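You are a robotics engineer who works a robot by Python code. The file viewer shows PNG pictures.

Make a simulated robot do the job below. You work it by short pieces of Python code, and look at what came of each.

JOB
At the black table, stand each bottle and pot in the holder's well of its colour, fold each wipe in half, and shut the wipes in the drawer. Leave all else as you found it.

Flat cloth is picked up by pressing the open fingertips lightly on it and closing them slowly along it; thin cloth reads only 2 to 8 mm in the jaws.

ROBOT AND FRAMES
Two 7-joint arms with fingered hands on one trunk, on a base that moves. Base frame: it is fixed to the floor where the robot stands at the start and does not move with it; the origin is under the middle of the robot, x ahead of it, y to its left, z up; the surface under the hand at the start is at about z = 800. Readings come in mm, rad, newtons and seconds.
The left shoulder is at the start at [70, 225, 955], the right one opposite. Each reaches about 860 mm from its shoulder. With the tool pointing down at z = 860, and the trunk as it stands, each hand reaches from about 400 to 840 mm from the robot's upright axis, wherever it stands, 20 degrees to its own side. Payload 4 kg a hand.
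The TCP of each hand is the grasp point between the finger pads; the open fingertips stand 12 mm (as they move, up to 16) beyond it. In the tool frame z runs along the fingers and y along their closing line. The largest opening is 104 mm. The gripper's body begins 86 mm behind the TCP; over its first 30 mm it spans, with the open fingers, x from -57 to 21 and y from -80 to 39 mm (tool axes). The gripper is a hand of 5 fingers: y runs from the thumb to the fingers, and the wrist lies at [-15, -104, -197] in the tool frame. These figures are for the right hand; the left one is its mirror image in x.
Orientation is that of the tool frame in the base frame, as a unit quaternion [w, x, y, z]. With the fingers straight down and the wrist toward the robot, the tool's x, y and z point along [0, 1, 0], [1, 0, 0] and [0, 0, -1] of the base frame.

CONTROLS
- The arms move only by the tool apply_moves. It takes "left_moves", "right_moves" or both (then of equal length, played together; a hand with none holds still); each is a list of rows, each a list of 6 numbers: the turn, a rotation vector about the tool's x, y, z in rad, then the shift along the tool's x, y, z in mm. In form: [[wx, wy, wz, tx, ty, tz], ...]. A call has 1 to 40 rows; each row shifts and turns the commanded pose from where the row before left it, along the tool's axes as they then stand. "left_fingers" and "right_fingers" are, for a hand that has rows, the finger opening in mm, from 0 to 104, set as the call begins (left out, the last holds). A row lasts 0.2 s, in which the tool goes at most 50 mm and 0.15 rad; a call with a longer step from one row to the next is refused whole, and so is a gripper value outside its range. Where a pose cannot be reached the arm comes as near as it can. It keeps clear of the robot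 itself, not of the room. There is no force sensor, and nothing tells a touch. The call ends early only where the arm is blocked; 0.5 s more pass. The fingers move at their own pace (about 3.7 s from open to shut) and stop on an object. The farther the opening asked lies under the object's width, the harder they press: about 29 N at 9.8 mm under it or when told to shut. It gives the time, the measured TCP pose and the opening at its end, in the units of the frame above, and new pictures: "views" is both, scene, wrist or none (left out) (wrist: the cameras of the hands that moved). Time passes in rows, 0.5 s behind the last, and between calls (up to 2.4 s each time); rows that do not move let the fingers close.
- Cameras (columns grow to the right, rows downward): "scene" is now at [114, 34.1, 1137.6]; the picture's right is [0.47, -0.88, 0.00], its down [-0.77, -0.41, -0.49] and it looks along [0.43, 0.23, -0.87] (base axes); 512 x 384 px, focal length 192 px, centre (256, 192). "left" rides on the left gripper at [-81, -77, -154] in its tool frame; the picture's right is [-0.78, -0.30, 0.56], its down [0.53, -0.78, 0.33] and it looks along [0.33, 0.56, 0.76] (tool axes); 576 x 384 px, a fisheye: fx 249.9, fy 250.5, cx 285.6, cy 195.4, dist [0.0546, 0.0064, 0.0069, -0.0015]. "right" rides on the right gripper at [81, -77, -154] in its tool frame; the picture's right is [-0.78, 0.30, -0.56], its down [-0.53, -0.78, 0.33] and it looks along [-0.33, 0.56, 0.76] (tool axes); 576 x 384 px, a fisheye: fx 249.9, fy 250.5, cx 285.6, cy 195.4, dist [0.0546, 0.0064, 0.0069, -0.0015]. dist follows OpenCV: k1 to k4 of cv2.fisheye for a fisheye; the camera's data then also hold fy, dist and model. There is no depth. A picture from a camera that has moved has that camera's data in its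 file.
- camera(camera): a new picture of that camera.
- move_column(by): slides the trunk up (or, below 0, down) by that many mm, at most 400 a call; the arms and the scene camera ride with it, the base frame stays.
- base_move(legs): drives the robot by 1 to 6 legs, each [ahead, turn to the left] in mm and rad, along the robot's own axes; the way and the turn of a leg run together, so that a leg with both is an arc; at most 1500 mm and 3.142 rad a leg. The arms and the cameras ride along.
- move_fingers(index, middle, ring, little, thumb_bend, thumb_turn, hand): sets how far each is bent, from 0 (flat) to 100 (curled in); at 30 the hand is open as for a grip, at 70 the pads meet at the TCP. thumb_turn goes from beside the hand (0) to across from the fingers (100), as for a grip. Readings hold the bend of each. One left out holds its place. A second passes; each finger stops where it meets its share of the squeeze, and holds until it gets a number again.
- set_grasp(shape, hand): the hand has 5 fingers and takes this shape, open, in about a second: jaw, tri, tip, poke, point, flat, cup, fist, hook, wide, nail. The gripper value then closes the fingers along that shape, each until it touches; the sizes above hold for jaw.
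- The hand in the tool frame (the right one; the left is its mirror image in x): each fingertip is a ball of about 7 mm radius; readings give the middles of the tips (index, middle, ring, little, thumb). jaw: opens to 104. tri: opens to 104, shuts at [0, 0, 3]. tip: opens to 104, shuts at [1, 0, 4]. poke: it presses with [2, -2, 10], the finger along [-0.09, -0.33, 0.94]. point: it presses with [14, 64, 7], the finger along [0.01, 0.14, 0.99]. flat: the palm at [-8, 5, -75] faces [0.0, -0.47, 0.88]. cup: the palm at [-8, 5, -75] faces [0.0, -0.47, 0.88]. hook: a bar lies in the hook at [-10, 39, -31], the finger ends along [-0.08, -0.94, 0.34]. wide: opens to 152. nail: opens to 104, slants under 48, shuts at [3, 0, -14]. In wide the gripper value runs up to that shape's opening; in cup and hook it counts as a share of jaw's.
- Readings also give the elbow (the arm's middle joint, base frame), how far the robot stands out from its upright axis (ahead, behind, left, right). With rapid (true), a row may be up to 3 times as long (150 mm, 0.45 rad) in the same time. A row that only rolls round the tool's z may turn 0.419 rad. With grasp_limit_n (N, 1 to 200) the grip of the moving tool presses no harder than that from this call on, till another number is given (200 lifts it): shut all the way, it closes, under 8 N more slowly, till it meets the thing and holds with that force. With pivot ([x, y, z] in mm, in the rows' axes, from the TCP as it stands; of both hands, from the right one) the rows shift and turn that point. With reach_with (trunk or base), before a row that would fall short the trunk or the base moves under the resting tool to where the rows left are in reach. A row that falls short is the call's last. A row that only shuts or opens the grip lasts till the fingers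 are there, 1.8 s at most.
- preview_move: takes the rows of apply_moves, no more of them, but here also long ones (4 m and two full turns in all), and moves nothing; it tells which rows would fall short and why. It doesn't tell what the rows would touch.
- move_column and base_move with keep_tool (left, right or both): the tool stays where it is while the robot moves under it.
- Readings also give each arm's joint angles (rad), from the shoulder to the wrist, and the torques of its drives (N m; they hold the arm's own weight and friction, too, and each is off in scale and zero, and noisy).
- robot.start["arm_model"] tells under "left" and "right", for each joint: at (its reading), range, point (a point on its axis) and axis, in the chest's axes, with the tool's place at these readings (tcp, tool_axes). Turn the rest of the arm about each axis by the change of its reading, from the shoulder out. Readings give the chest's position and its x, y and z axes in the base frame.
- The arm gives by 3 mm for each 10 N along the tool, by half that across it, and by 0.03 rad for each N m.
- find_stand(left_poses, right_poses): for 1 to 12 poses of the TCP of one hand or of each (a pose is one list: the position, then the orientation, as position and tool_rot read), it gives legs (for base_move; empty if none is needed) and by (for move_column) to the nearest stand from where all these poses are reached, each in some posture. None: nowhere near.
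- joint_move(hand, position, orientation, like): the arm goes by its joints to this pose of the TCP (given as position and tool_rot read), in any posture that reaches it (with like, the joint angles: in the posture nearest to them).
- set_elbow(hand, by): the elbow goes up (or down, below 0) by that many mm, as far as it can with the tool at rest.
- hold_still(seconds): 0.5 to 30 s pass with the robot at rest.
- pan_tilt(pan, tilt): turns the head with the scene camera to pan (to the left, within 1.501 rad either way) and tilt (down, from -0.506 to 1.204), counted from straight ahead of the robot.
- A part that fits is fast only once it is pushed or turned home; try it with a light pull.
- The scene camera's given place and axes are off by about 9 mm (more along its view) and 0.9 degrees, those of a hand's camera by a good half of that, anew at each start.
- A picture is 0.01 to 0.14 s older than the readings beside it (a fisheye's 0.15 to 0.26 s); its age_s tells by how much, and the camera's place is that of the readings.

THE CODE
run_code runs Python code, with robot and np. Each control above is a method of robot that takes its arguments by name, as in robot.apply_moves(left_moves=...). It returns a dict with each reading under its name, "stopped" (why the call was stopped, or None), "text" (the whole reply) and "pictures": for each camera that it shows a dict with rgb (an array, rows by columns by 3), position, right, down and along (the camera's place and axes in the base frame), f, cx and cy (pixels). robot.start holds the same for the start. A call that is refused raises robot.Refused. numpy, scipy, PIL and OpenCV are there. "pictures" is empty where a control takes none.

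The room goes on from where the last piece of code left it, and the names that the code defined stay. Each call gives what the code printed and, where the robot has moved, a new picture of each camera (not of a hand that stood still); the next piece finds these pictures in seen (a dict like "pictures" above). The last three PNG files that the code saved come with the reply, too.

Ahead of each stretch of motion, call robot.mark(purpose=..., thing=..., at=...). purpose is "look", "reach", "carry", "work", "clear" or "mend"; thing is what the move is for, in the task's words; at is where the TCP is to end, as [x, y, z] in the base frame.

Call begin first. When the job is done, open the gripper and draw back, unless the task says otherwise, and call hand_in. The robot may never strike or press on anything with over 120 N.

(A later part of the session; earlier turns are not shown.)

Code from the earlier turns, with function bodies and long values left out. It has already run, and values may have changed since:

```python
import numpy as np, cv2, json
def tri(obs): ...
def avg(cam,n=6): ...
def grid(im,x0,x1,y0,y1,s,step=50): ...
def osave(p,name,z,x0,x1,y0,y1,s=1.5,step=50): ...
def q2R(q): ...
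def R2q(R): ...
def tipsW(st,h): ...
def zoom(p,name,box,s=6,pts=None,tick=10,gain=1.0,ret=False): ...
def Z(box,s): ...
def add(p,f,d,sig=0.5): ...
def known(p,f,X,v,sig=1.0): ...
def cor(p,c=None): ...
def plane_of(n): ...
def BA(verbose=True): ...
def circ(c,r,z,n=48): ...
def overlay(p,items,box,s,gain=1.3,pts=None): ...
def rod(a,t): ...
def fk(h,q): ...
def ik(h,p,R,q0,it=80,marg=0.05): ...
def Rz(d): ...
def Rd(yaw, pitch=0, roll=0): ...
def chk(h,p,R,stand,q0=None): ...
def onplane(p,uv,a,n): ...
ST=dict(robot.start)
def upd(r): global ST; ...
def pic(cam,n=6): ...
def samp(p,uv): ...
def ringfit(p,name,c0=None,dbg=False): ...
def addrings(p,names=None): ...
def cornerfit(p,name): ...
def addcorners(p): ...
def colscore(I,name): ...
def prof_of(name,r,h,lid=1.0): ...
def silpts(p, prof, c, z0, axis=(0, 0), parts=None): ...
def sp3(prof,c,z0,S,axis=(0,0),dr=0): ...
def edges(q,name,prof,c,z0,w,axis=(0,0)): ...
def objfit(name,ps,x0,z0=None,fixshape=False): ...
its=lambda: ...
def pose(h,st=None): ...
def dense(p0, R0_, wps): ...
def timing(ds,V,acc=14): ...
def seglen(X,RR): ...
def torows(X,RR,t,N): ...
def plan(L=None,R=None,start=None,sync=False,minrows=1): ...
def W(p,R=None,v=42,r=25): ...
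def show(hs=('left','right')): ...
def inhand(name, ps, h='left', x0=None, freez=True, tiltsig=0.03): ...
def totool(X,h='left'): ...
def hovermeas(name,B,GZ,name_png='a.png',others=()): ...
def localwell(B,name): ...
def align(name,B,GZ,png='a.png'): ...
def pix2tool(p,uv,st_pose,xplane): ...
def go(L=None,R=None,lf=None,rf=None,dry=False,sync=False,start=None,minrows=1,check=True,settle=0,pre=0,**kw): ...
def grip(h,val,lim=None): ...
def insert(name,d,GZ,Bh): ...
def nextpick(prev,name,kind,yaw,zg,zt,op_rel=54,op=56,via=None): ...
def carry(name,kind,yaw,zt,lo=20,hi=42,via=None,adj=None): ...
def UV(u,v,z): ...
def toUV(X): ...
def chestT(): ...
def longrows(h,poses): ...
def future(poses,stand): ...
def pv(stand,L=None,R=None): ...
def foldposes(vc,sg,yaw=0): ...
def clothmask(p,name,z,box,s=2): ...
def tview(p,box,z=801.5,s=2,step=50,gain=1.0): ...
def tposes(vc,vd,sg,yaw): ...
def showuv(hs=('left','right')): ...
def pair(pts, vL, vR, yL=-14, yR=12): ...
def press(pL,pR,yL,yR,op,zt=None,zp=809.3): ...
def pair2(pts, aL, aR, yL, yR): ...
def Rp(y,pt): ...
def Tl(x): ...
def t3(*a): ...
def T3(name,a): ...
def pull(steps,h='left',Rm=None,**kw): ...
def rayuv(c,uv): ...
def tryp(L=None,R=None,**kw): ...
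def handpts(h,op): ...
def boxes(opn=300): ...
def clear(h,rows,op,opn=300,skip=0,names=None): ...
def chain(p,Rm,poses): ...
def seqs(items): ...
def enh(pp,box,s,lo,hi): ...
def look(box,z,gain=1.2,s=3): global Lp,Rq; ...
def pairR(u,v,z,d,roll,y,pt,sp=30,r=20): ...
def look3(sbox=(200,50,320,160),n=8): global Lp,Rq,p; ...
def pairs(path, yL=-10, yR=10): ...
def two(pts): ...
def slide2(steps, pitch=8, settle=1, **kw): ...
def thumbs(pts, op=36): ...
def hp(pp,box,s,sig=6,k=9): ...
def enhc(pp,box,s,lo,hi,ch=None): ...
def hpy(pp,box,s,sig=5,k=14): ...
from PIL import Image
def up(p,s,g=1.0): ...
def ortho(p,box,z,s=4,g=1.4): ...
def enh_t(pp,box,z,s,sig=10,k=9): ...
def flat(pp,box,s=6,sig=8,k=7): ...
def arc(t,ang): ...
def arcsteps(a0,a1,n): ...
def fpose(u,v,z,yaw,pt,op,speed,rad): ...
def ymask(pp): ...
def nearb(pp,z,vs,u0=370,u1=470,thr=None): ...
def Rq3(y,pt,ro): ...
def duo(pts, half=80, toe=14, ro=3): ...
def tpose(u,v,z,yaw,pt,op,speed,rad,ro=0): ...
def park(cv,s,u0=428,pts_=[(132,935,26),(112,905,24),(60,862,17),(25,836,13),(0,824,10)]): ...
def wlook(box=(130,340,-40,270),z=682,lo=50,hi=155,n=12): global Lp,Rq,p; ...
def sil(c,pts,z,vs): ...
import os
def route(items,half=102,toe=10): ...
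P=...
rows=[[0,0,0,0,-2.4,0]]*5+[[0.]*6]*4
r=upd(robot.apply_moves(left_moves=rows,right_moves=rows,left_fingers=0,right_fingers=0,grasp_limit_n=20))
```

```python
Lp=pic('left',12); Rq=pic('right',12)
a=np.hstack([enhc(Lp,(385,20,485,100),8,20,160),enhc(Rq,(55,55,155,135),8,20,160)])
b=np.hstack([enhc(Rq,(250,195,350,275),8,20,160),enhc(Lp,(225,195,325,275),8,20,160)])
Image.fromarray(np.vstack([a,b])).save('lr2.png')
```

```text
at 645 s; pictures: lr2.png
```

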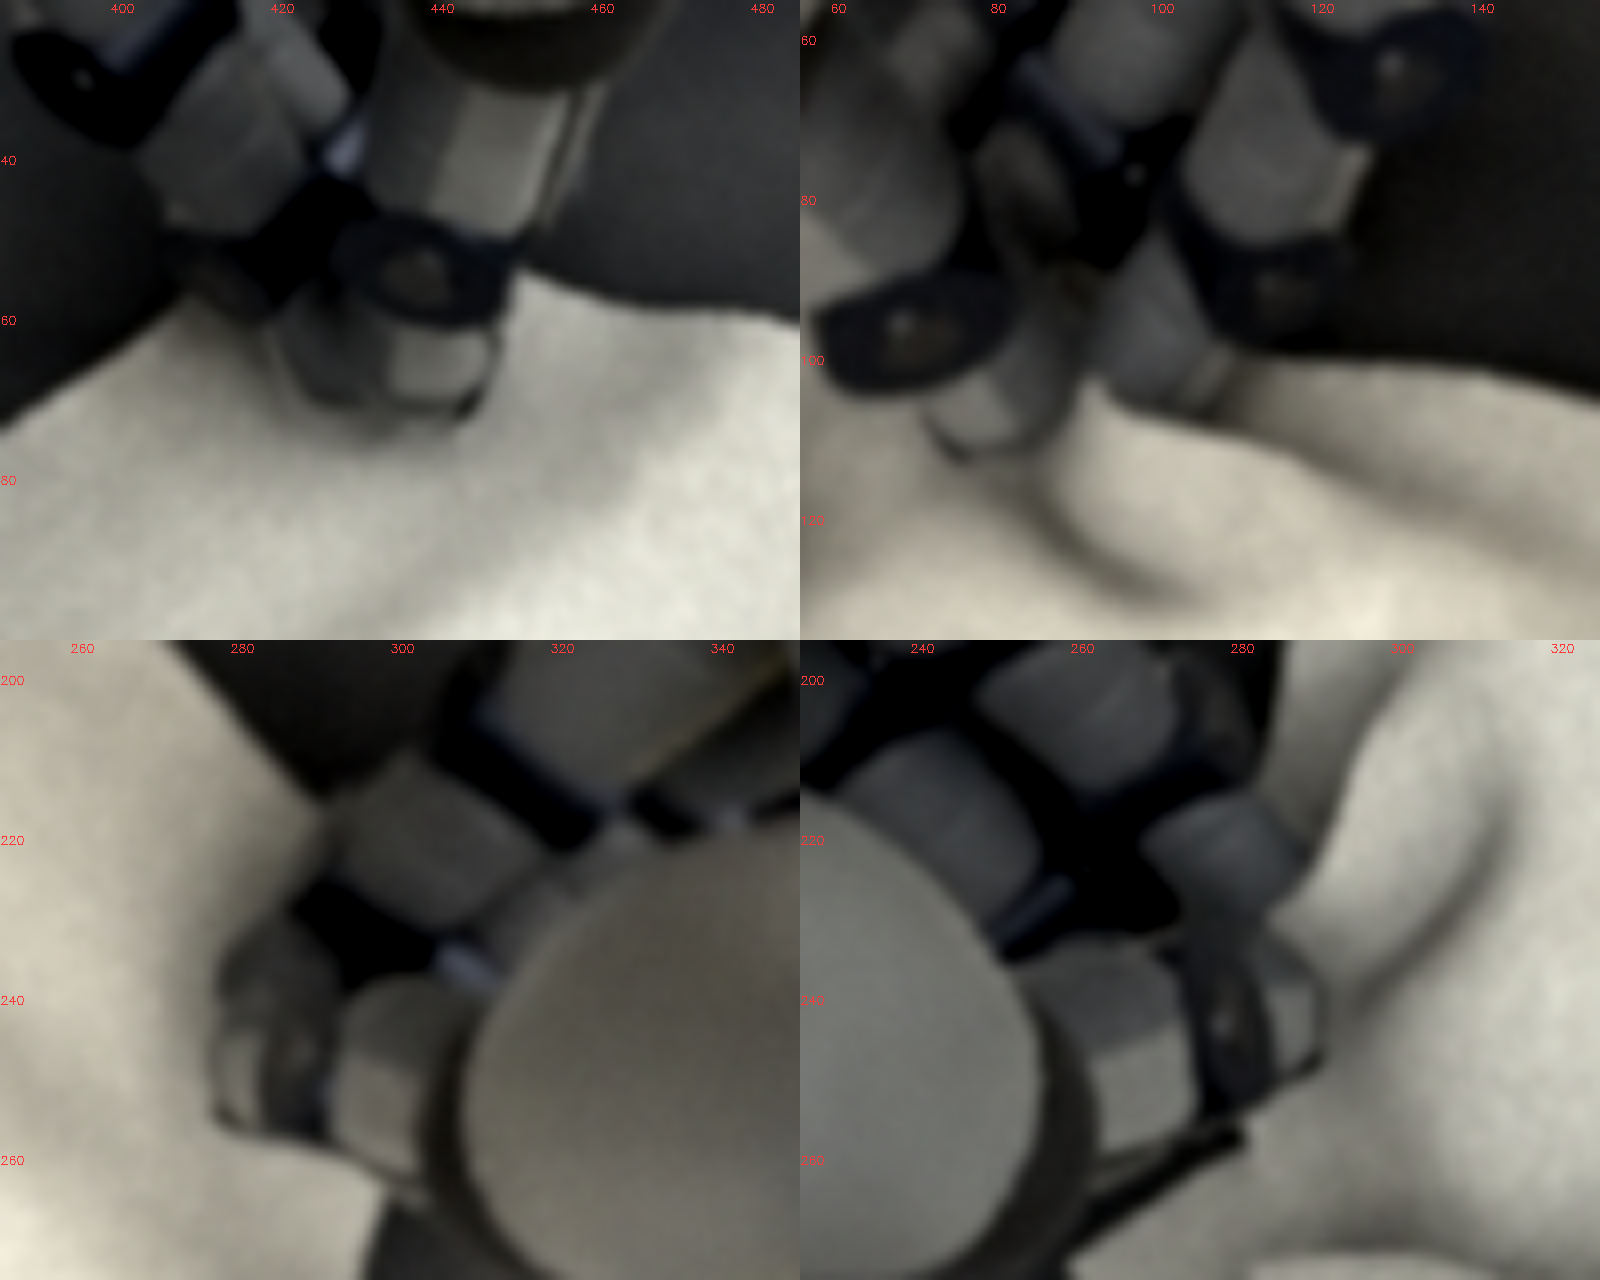

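```python
robot.mark(purpose='mend',thing='white wipe',at=UV(508.5,85,809).tolist())
g=3.2
P=dict(R=[W(UV(512,85.4,826+g),Rp(10,0),v=10,r=0),W(UV(508.5,85,827+g),Rp(10,0),v=2,r=0)])
pl=plan(None,P['R'],None,False,1); rows=pl['right'][0]; print(len(rows))
# lift first with the fingers shut, then open on the way down
Rm=Rp(10,0)
up_=[[0,0,0]+(Rm.T@np.array([0,0,dz])).tolist() for dz in (7,9)]
r=upd(robot.apply_moves(right_moves=up_)); showuv(['right'])
r=go(R=[W(UV(508.5,85,824),Rp(10,0),v=3,r=0),W(UV(508.5,85,809.0),Rp(10,0),v=6,r=0)],rf=46,pre=4,settle=1); showuv(['right'])
print(np.array([toUV(x) for x in tipsW(ST,'right')]).round(1).tolist())
look((370,620,0,350),802,gain=1.1,s=2.6)
```

```text
4
right uv [513.3  83.  825.8] ypr [10.2  0.1 -0.3] open 0.0 tips z [820.9 822.3 825.8 838.5 823.1] tq [21.48, -0.81, 4.88, 1.62, -0.39, -0.48, 0.2]
right [492.7 151.9 813.5] yaw/pitch/roll [17.7  0.2  0.1] open 45.7 elbow [197.0, -131.0, 1020.0] q [1.46, 0.14, -1.51, 0.94, -2.1, 1.03, -2.4]
t 648.6 base [-229.5, 71.3, 0.13] chest z 1054.1
right uv [508.3  86.3 813.5] ypr [10.2  0.2  0.1] open 45.7 tips z [810.1 810.  814.  825.2 810.5] tq [16.76, -1.36, 3.22, 0.55, 0.0, -0.15, 0.05]
[[536.4, 97.6, 810.1], [539.4, 80.7, 810.0], [543.0, 64.2, 814.0], [547.5, 50.9, 825.2], [478.4, 79.9, 810.5]]
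at 649 s; pictures: scene, right, t.png, lr.png
```

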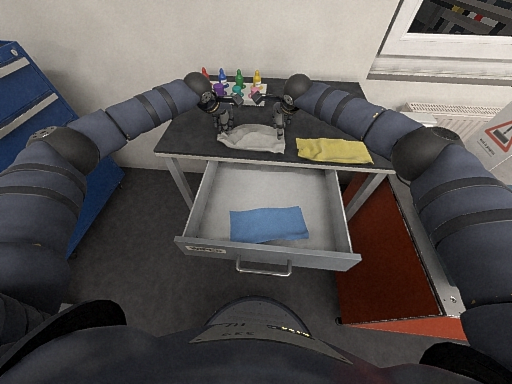

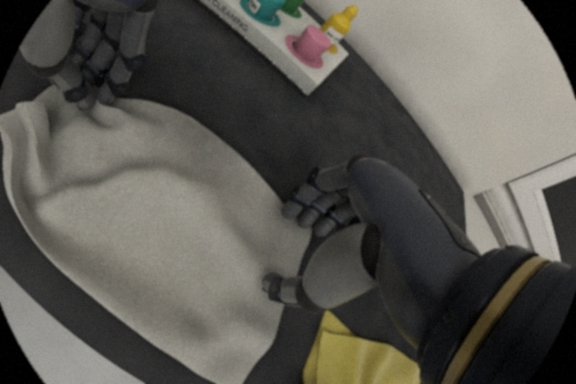

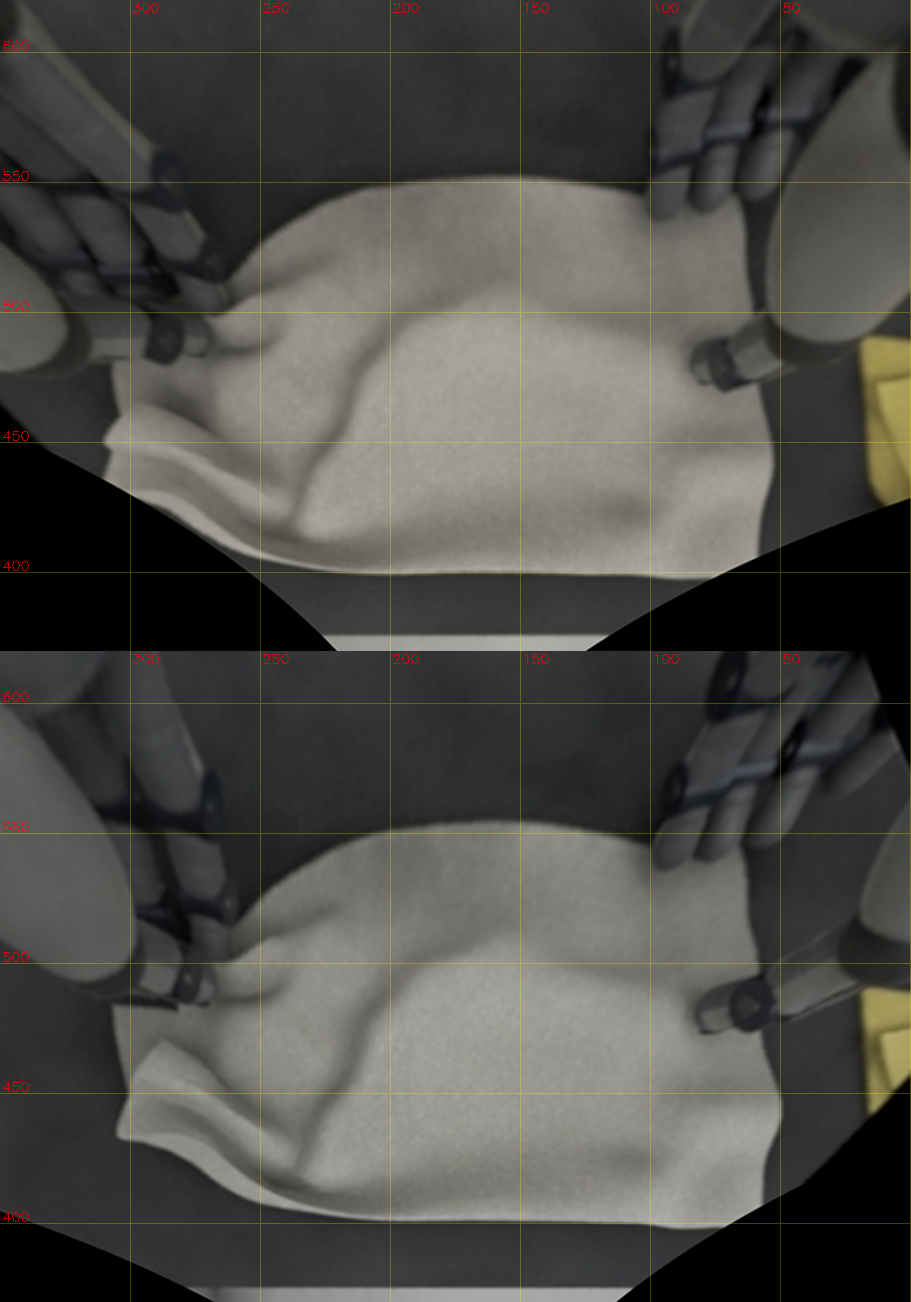

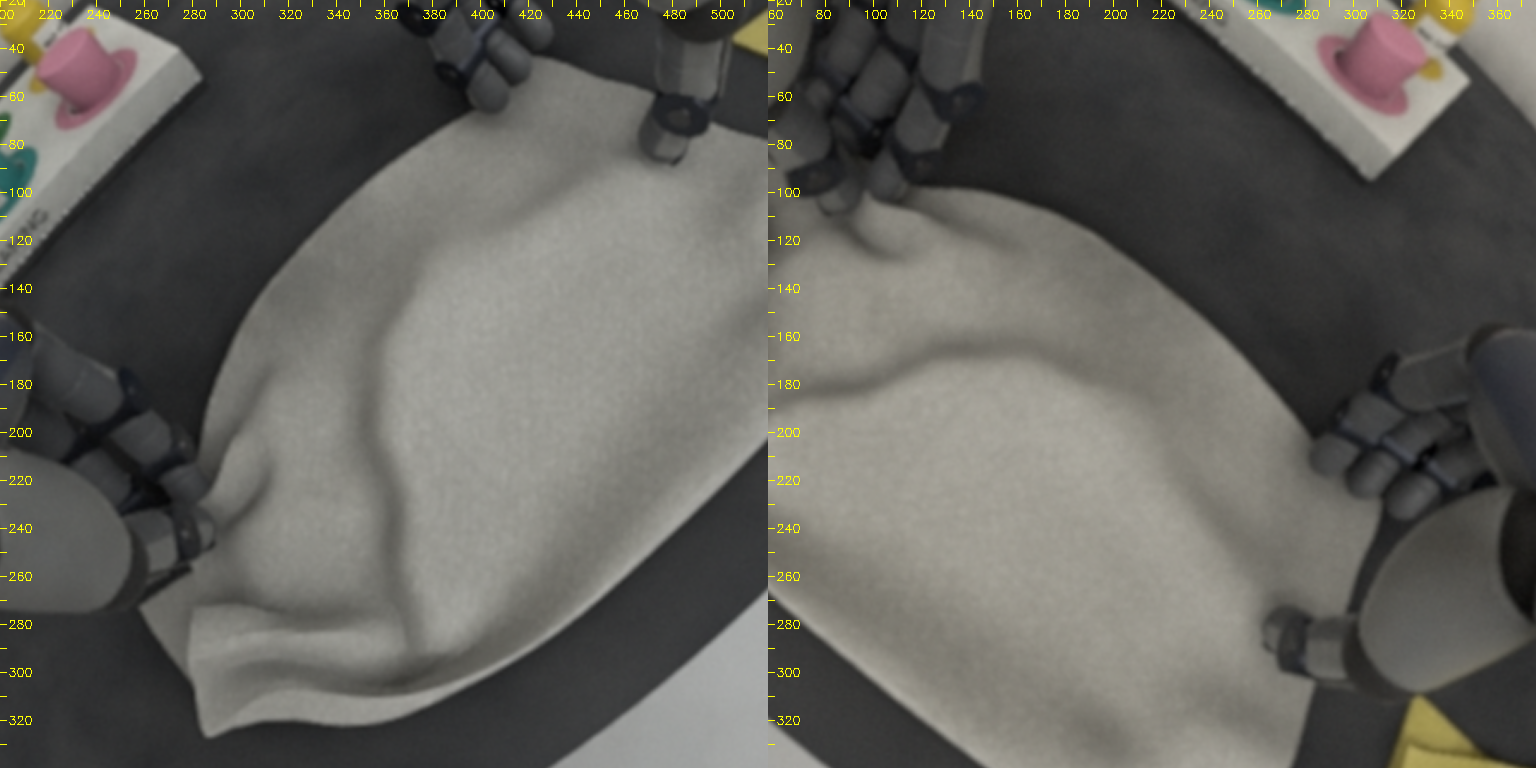

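```python
robot.mark(purpose='work',thing='white wipe',at=UV(496,84,812).tolist())
rows=[[0.021,0,0,0,-0.8,0]]+[[0,0,0,0,-1.6,0]]*7+[[0.]*6]*5
r=upd(robot.apply_moves(right_moves=rows,right_fingers=0,grasp_limit_n=20)); print(r['stopped']); showuv()
print(ST['left_fingertips'],ST['right_fingertips'])
look((370,620,0,350),802,gain=1.1,s=2.6)
```

```text
None
left uv [489.4 271.9 812.7] ypr [-10.3  -0.2  -0. ] open 0.0 tips z [810.  808.7 813.5 824.3 811.3] tq [16.05, 0.18, 5.46, 0.69, -0.23, 0.17, 0.01]
right uv [498.2  82.1 812.3] ypr [10.1 -0.8 -0.1] open 5.9 tips z [808.2 809.  810.8 824.5 809.8] tq [16.94, -2.11, 3.78, 2.26, 0.48, -0.15, 0.22]
[[-5.9, 10.3, 2.7], [13.2, -0.1, 4.0], [27.3, 1.3, -0.8], [43.5, 3.0, -11.6], [-1.1, -0.9, 1.4]] [[5.2, 2.0, 4.1], [-11.5, 23.3, 3.0], [-28.1, 7.3, 1.5], [-43.0, 10.8, -12.2], [-4.3, -3.9, 2.6]]
at 652 s; pictures: scene, right, t.png, lr.png
```

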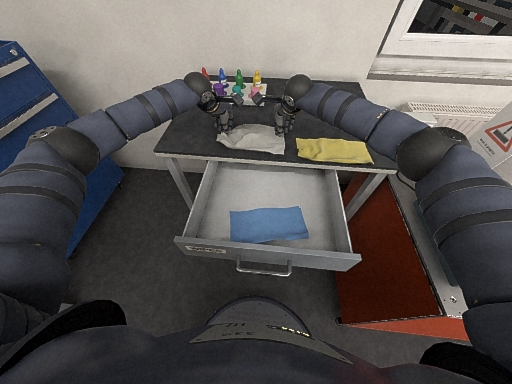

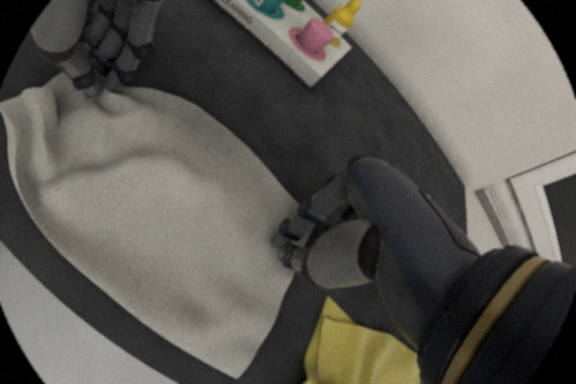

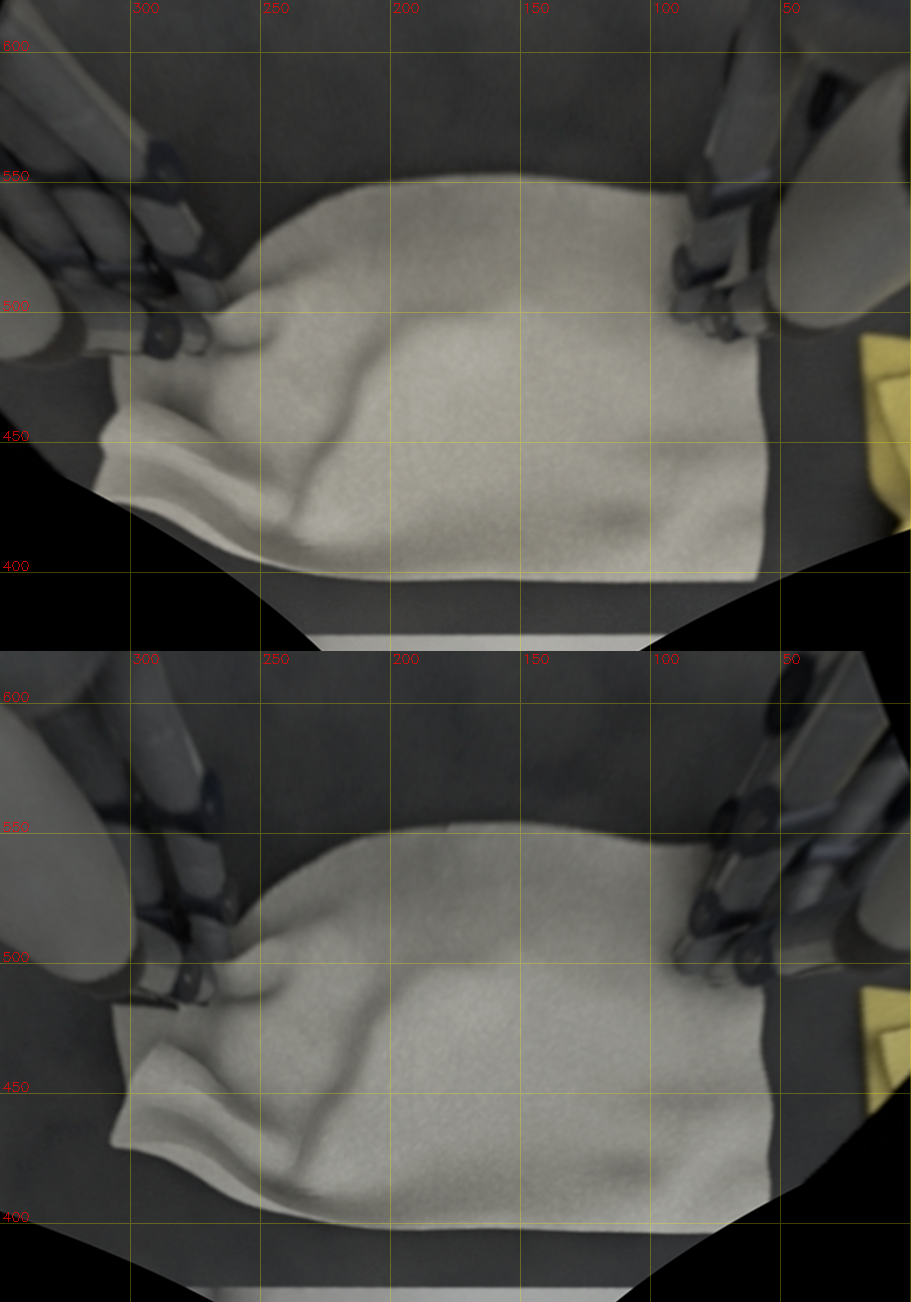

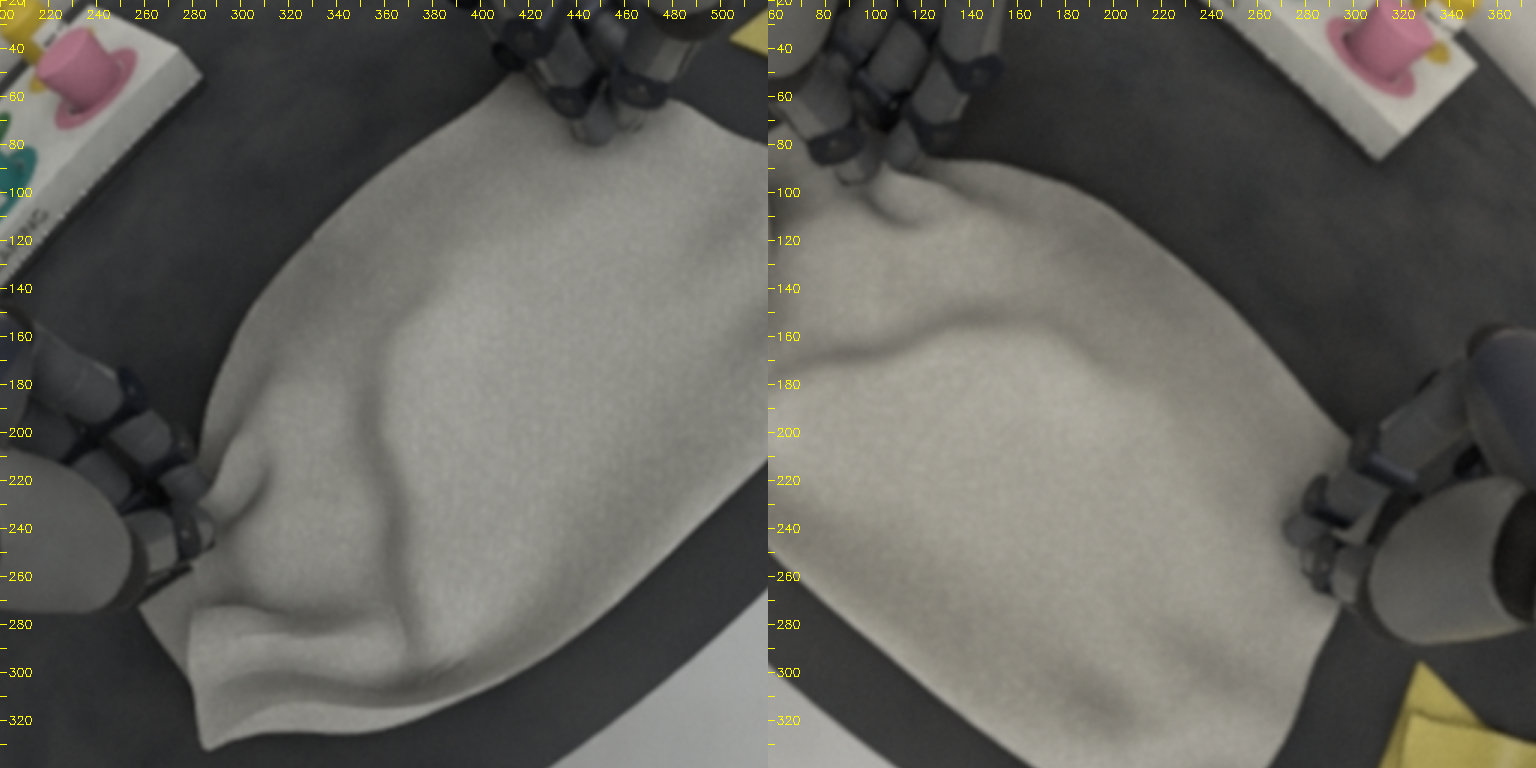

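```python
import linecache
fn=press.__code__.co_filename; print(fn)
keys=[k for k in linecache.cache if k.startswith(fn[:4]) and not os.path.exists(k)]
print(len(keys),keys[:3],keys[-3:])
```

```text
code67
314 ['code0', 'code1', 'code2'] ['code311', 'code312', 'code313']
at 652 s; pictures: none, as the robot has not moved
```

```python
robot.mark(purpose='mend',thing='white wipe',at=UV(520,278,812).tolist())
g=3.2
L=[W(UV(492,272.5,818+g),Rp(-9,0),v=6,r=4),W(UV(518,278,818+g),Rp(-3,-2),v=10,r=4),W(UV(520,278,809.8+g),Rp(-2,-2.5),v=5,r=0)]
R=[W(UV(497,82,832+g),Rp(10,0),v=10,r=12),W(UV(432,78,858+g),Rp(10,2),v=24,r=0)]
print(tryp(L,R))
r=go(L,R,settle=1); showuv()
print(ST['left_fingertips'],ST['right_fingertips'])
look((370,620,0,350),802,gain=1.1,s=2.6)
```

```text
(7, 'every row is in reach')
left [478.8 343.9 812.6] yaw/pitch/roll [ 5.3 -2.1 -0.2] open 0.0 elbow [93.0, 467.0, 1009.0] q [1.42, 0.46, -1.39, 1.05, 1.06, -1.08, 0.62]
right [416.3 134.9 858.7] yaw/pitch/roll [17.5  1.7  0.1] open 0.0 elbow [195.0, -198.0, 1039.0] q [1.52, 0.34, -1.5, 1.45, -2.18, 1.23, -2.13]
t 653.8 base [-229.5, 71.3, 0.132] chest z 1052.6
left uv [519.6 278.5 812.6] ypr [-2.2 -2.1 -0.2] open 0.0 tips z [808.2 808.3 813.2 823.9 811.2] tq [18.35, 1.04, 5.3, 0.23, -0.64, 0.55, 0.01]
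right uv [430.3  79.4 858.7] ypr [10.   1.7  0.1] open 0.0 tips z [856.2 855.2 857.6 870.3 857. ] tq [19.92, -0.82, 6.55, 0.47, -0.5, -0.44, 0.12]
[[-5.7, 11.8, 4.0], [12.6, -1.4, 4.3], [27.3, 1.3, -0.8], [43.5, 3.0, -11.6], [-1.1, -0.9, 1.4]] [[7.2, -0.9, 2.5], [-11.1, 7.3, 3.7], [-27.7, 1.9, 1.1], [-42.1, 5.3, -11.5], [-4.0, -1.3, 1.7]]
at 655 s; pictures: scene, right, left, t.png, lr.png
```

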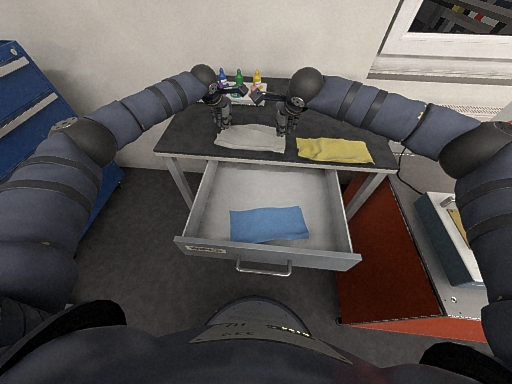

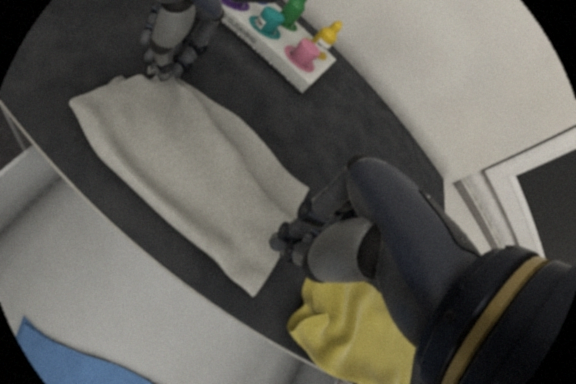

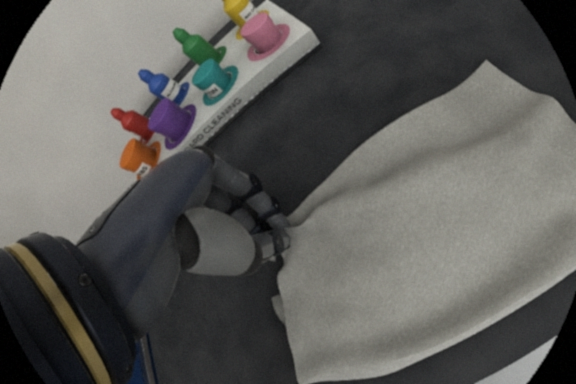

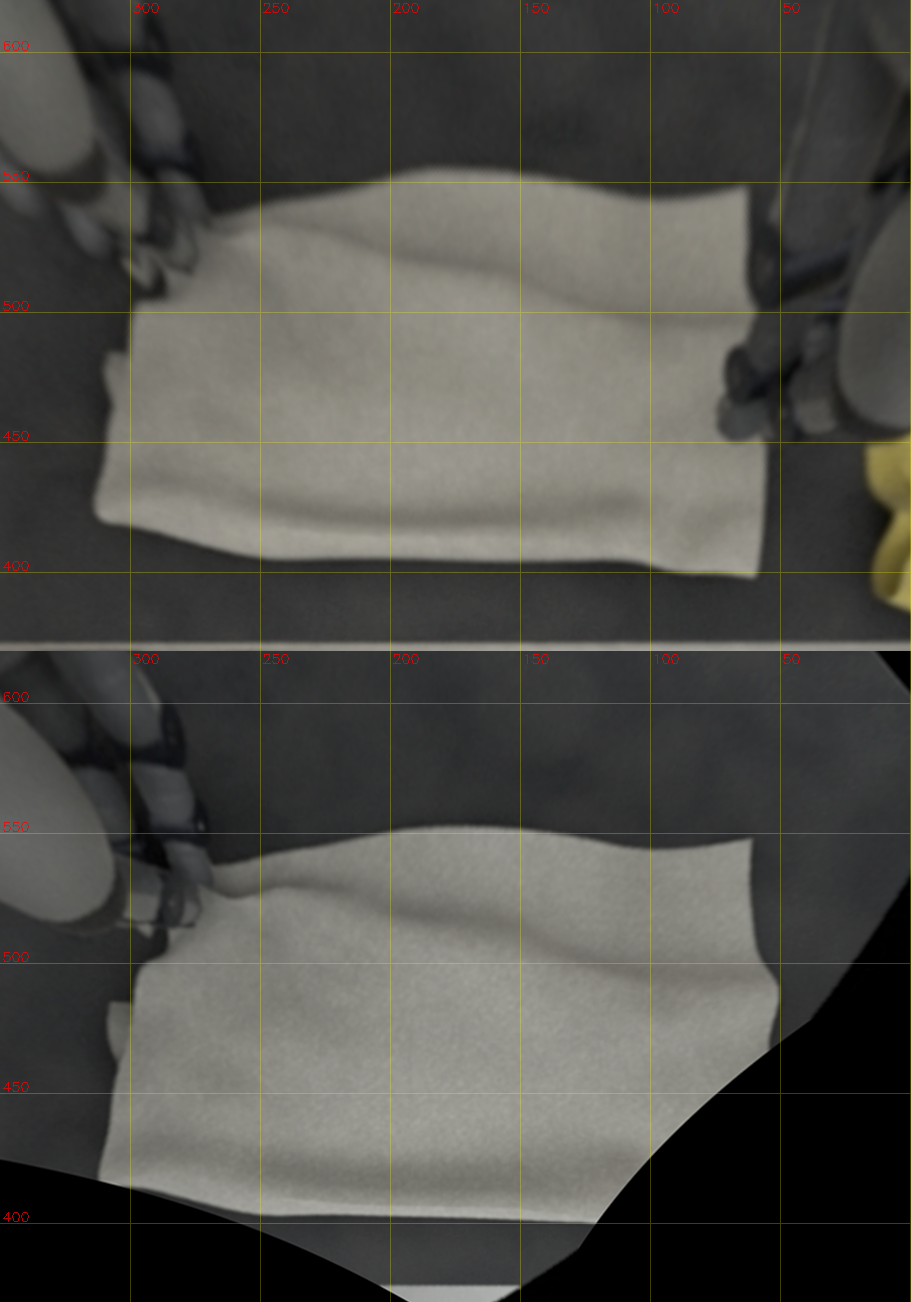

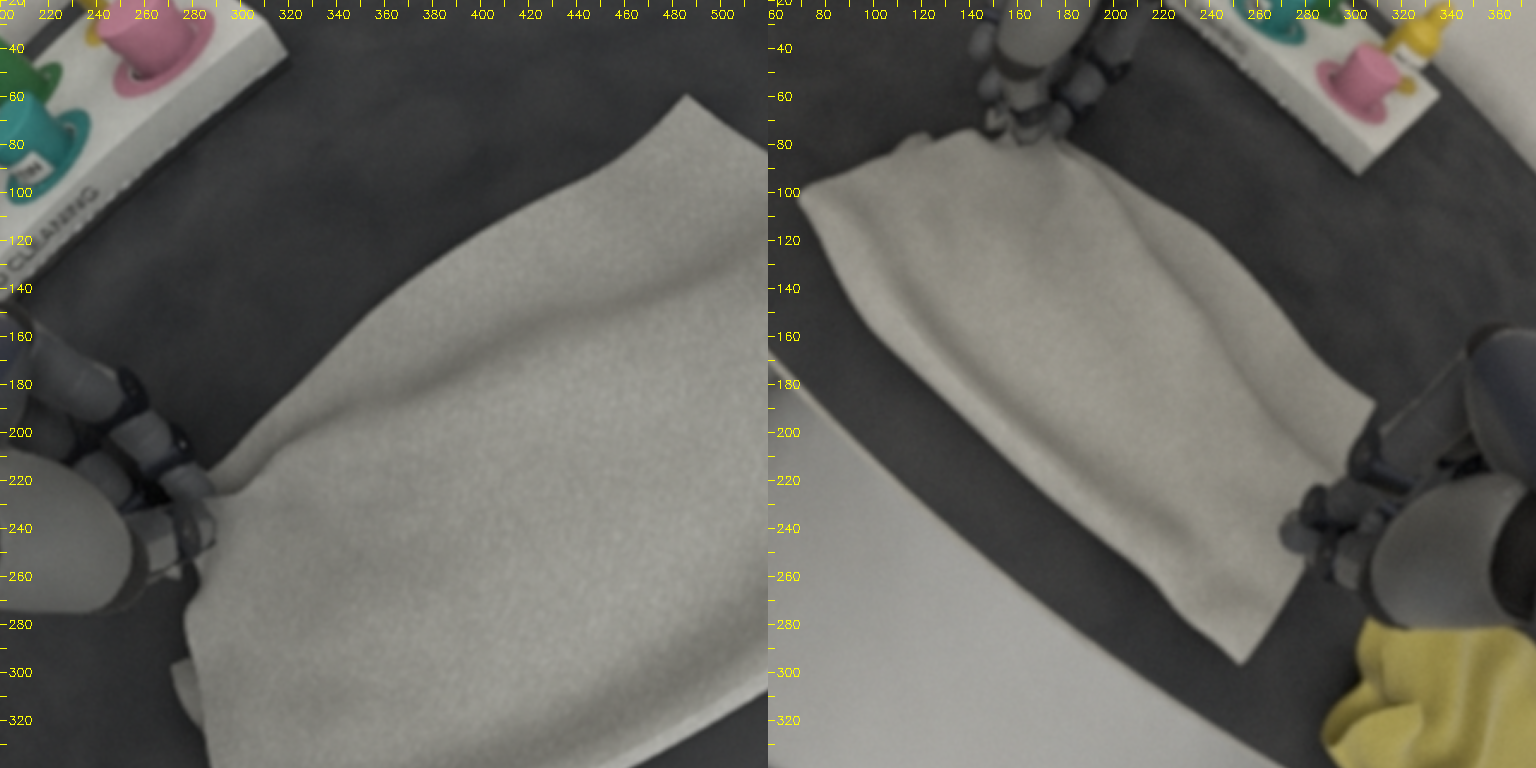

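```python
robot.mark(purpose='work',thing='white wipe',at=UV(488,279,812).tolist())
rowsL=[[0,0,0,0,-2.7,0]]*11+[[0.]*6]*1
r=upd(robot.apply_moves(left_moves=rowsL,right_moves=[[0.]*6]*12,left_fingers=60,right_fingers=60)); print(r['stopped']); showuv()
print(np.array([toUV(x) for x in tipsW(ST,'left')]).round(1).tolist())
look((370,620,0,350),802,gain=1.1,s=2.6)
```

```text
None
left uv [491.9 279.7 813.8] ypr [-2.2 -2.   0.3] open 47.2 tips z [808.3 808.7 813.  825.  813.4] tq [15.86, 0.82, 5.16, 1.2, 0.06, -0.36, 0.02]
right uv [430.9  79.4 858.2] ypr [10.1  1.5  0.1] open 58.1 tips z [855.1 855.2 858.  871.2 854.1] tq [19.21, -0.54, 6.22, 0.77, -0.64, -0.42, 0.18]
[[521.4, 273.1, 808.3], [530.2, 289.2, 808.7], [520.8, 307.0, 813.0], [524.6, 321.7, 825.0], [468.5, 280.6, 813.4]]
at 657 s; pictures: scene, right, left, t.png, lr.png
```

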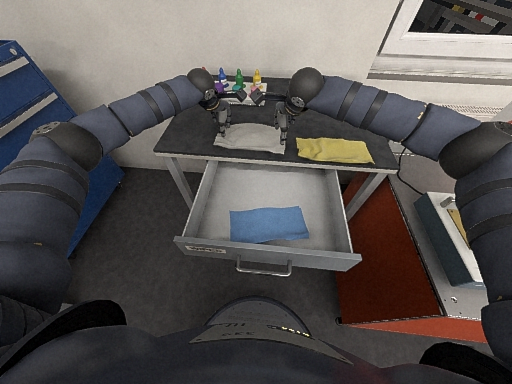

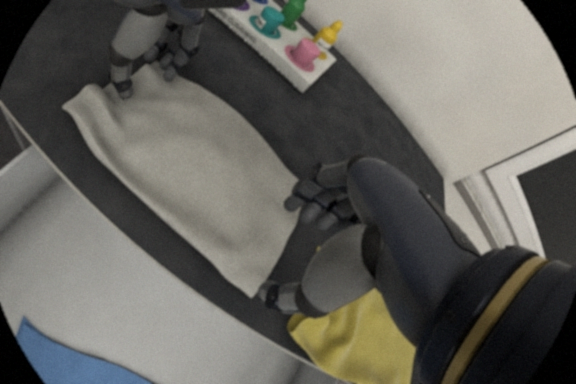

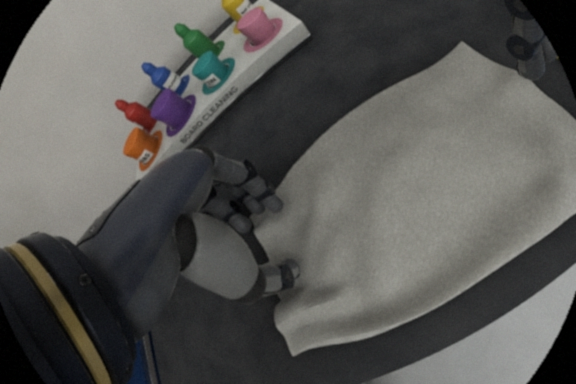

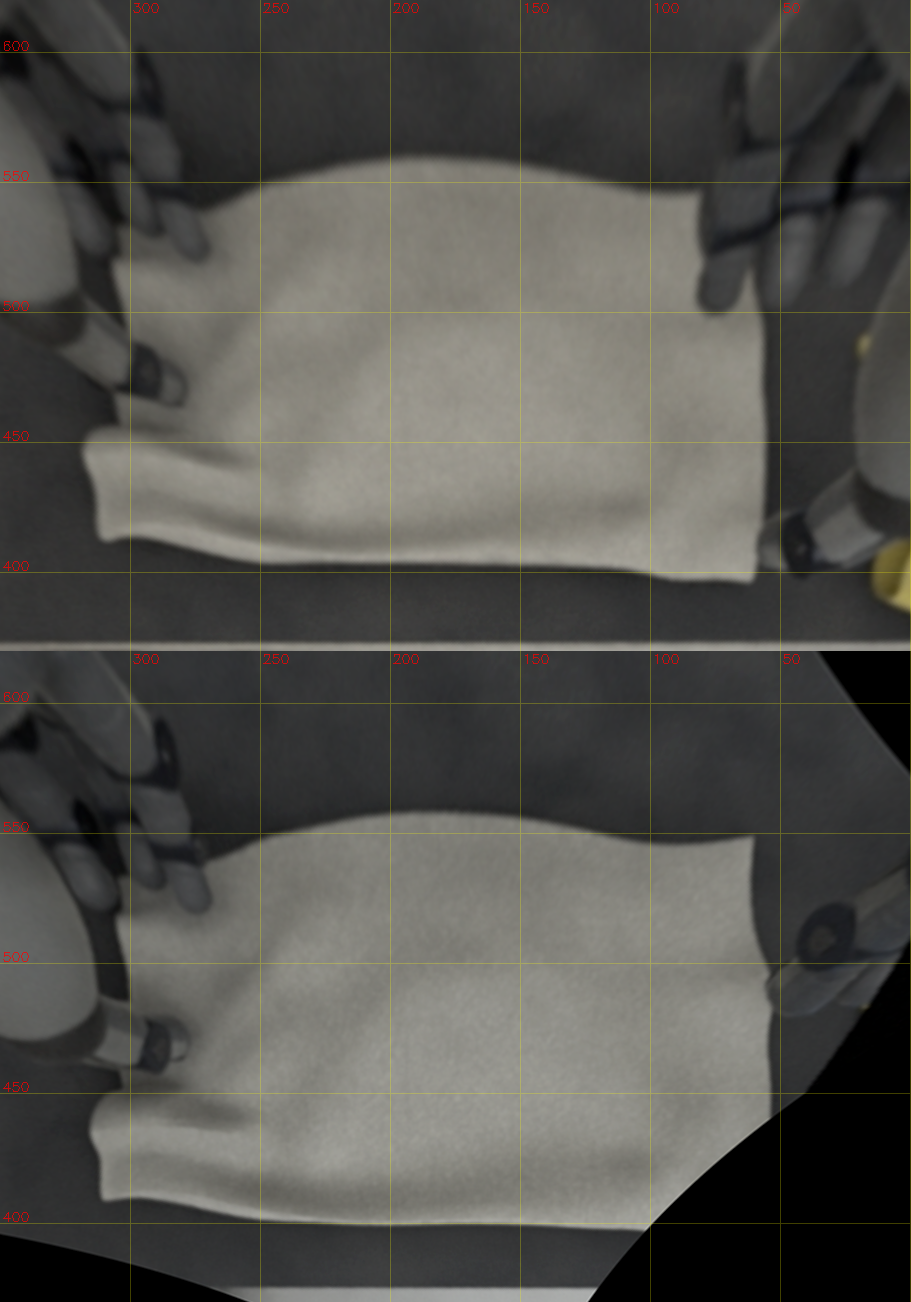

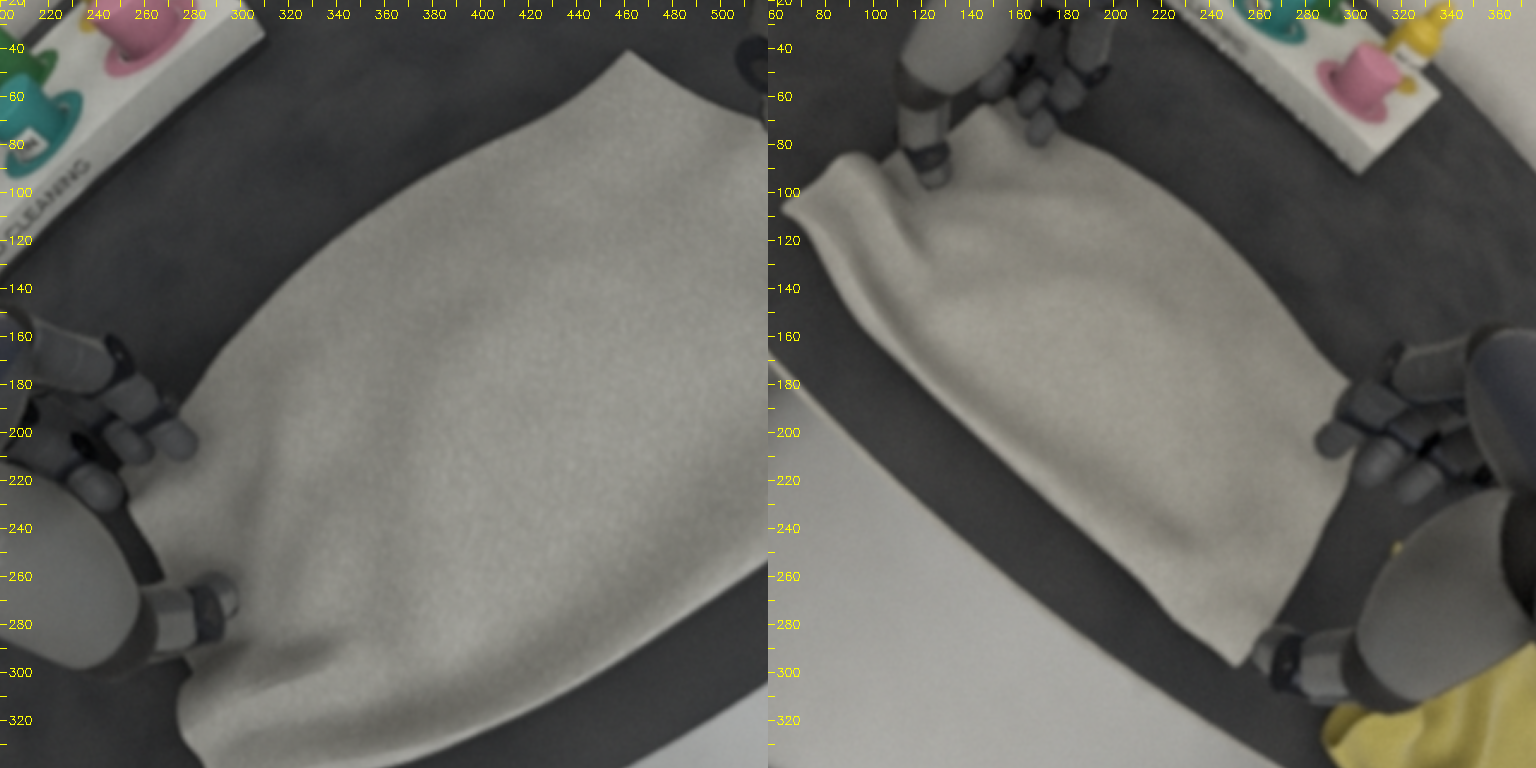

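```python
robot.mark(purpose='work',thing='white wipe',at=UV(466,280,812).tolist())
rowsL=[[0,0,0,0,-1.6,0]]+[[0,0,0,0,-2.6,0]]*9+[[0.]*6]*1
r=upd(robot.apply_moves(left_moves=rowsL,left_fingers=104)); print(r['stopped']); showuv()
print(np.array([toUV(x) for x in tipsW(ST,'left')]).round(1).tolist())
look((370,620,0,350),802,gain=1.1,s=2.6)
```

```text
None
left uv [465.7 280.7 813.8] ypr [-2.2 -2.1  0.3] open 101.0 tips z [808.3 807.5 811.2 830.4 813.5] tq [16.12, 0.6, 6.34, 0.65, -0.16, -0.01, -0.04]
right uv [430.9  79.5 858.3] ypr [10.1  1.5  0.1] open 58.1 tips z [855.2 855.3 858.1 871.3 854.2] tq [19.47, -0.5, 6.27, 1.02, -0.58, -0.45, 0.18]
[[524.3, 272.0, 808.3], [523.5, 289.1, 807.5], [526.0, 306.4, 811.2], [525.3, 321.4, 830.4], [407.0, 283.2, 813.5]]
at 660 s; pictures: scene, left, t.png, lr.png
```

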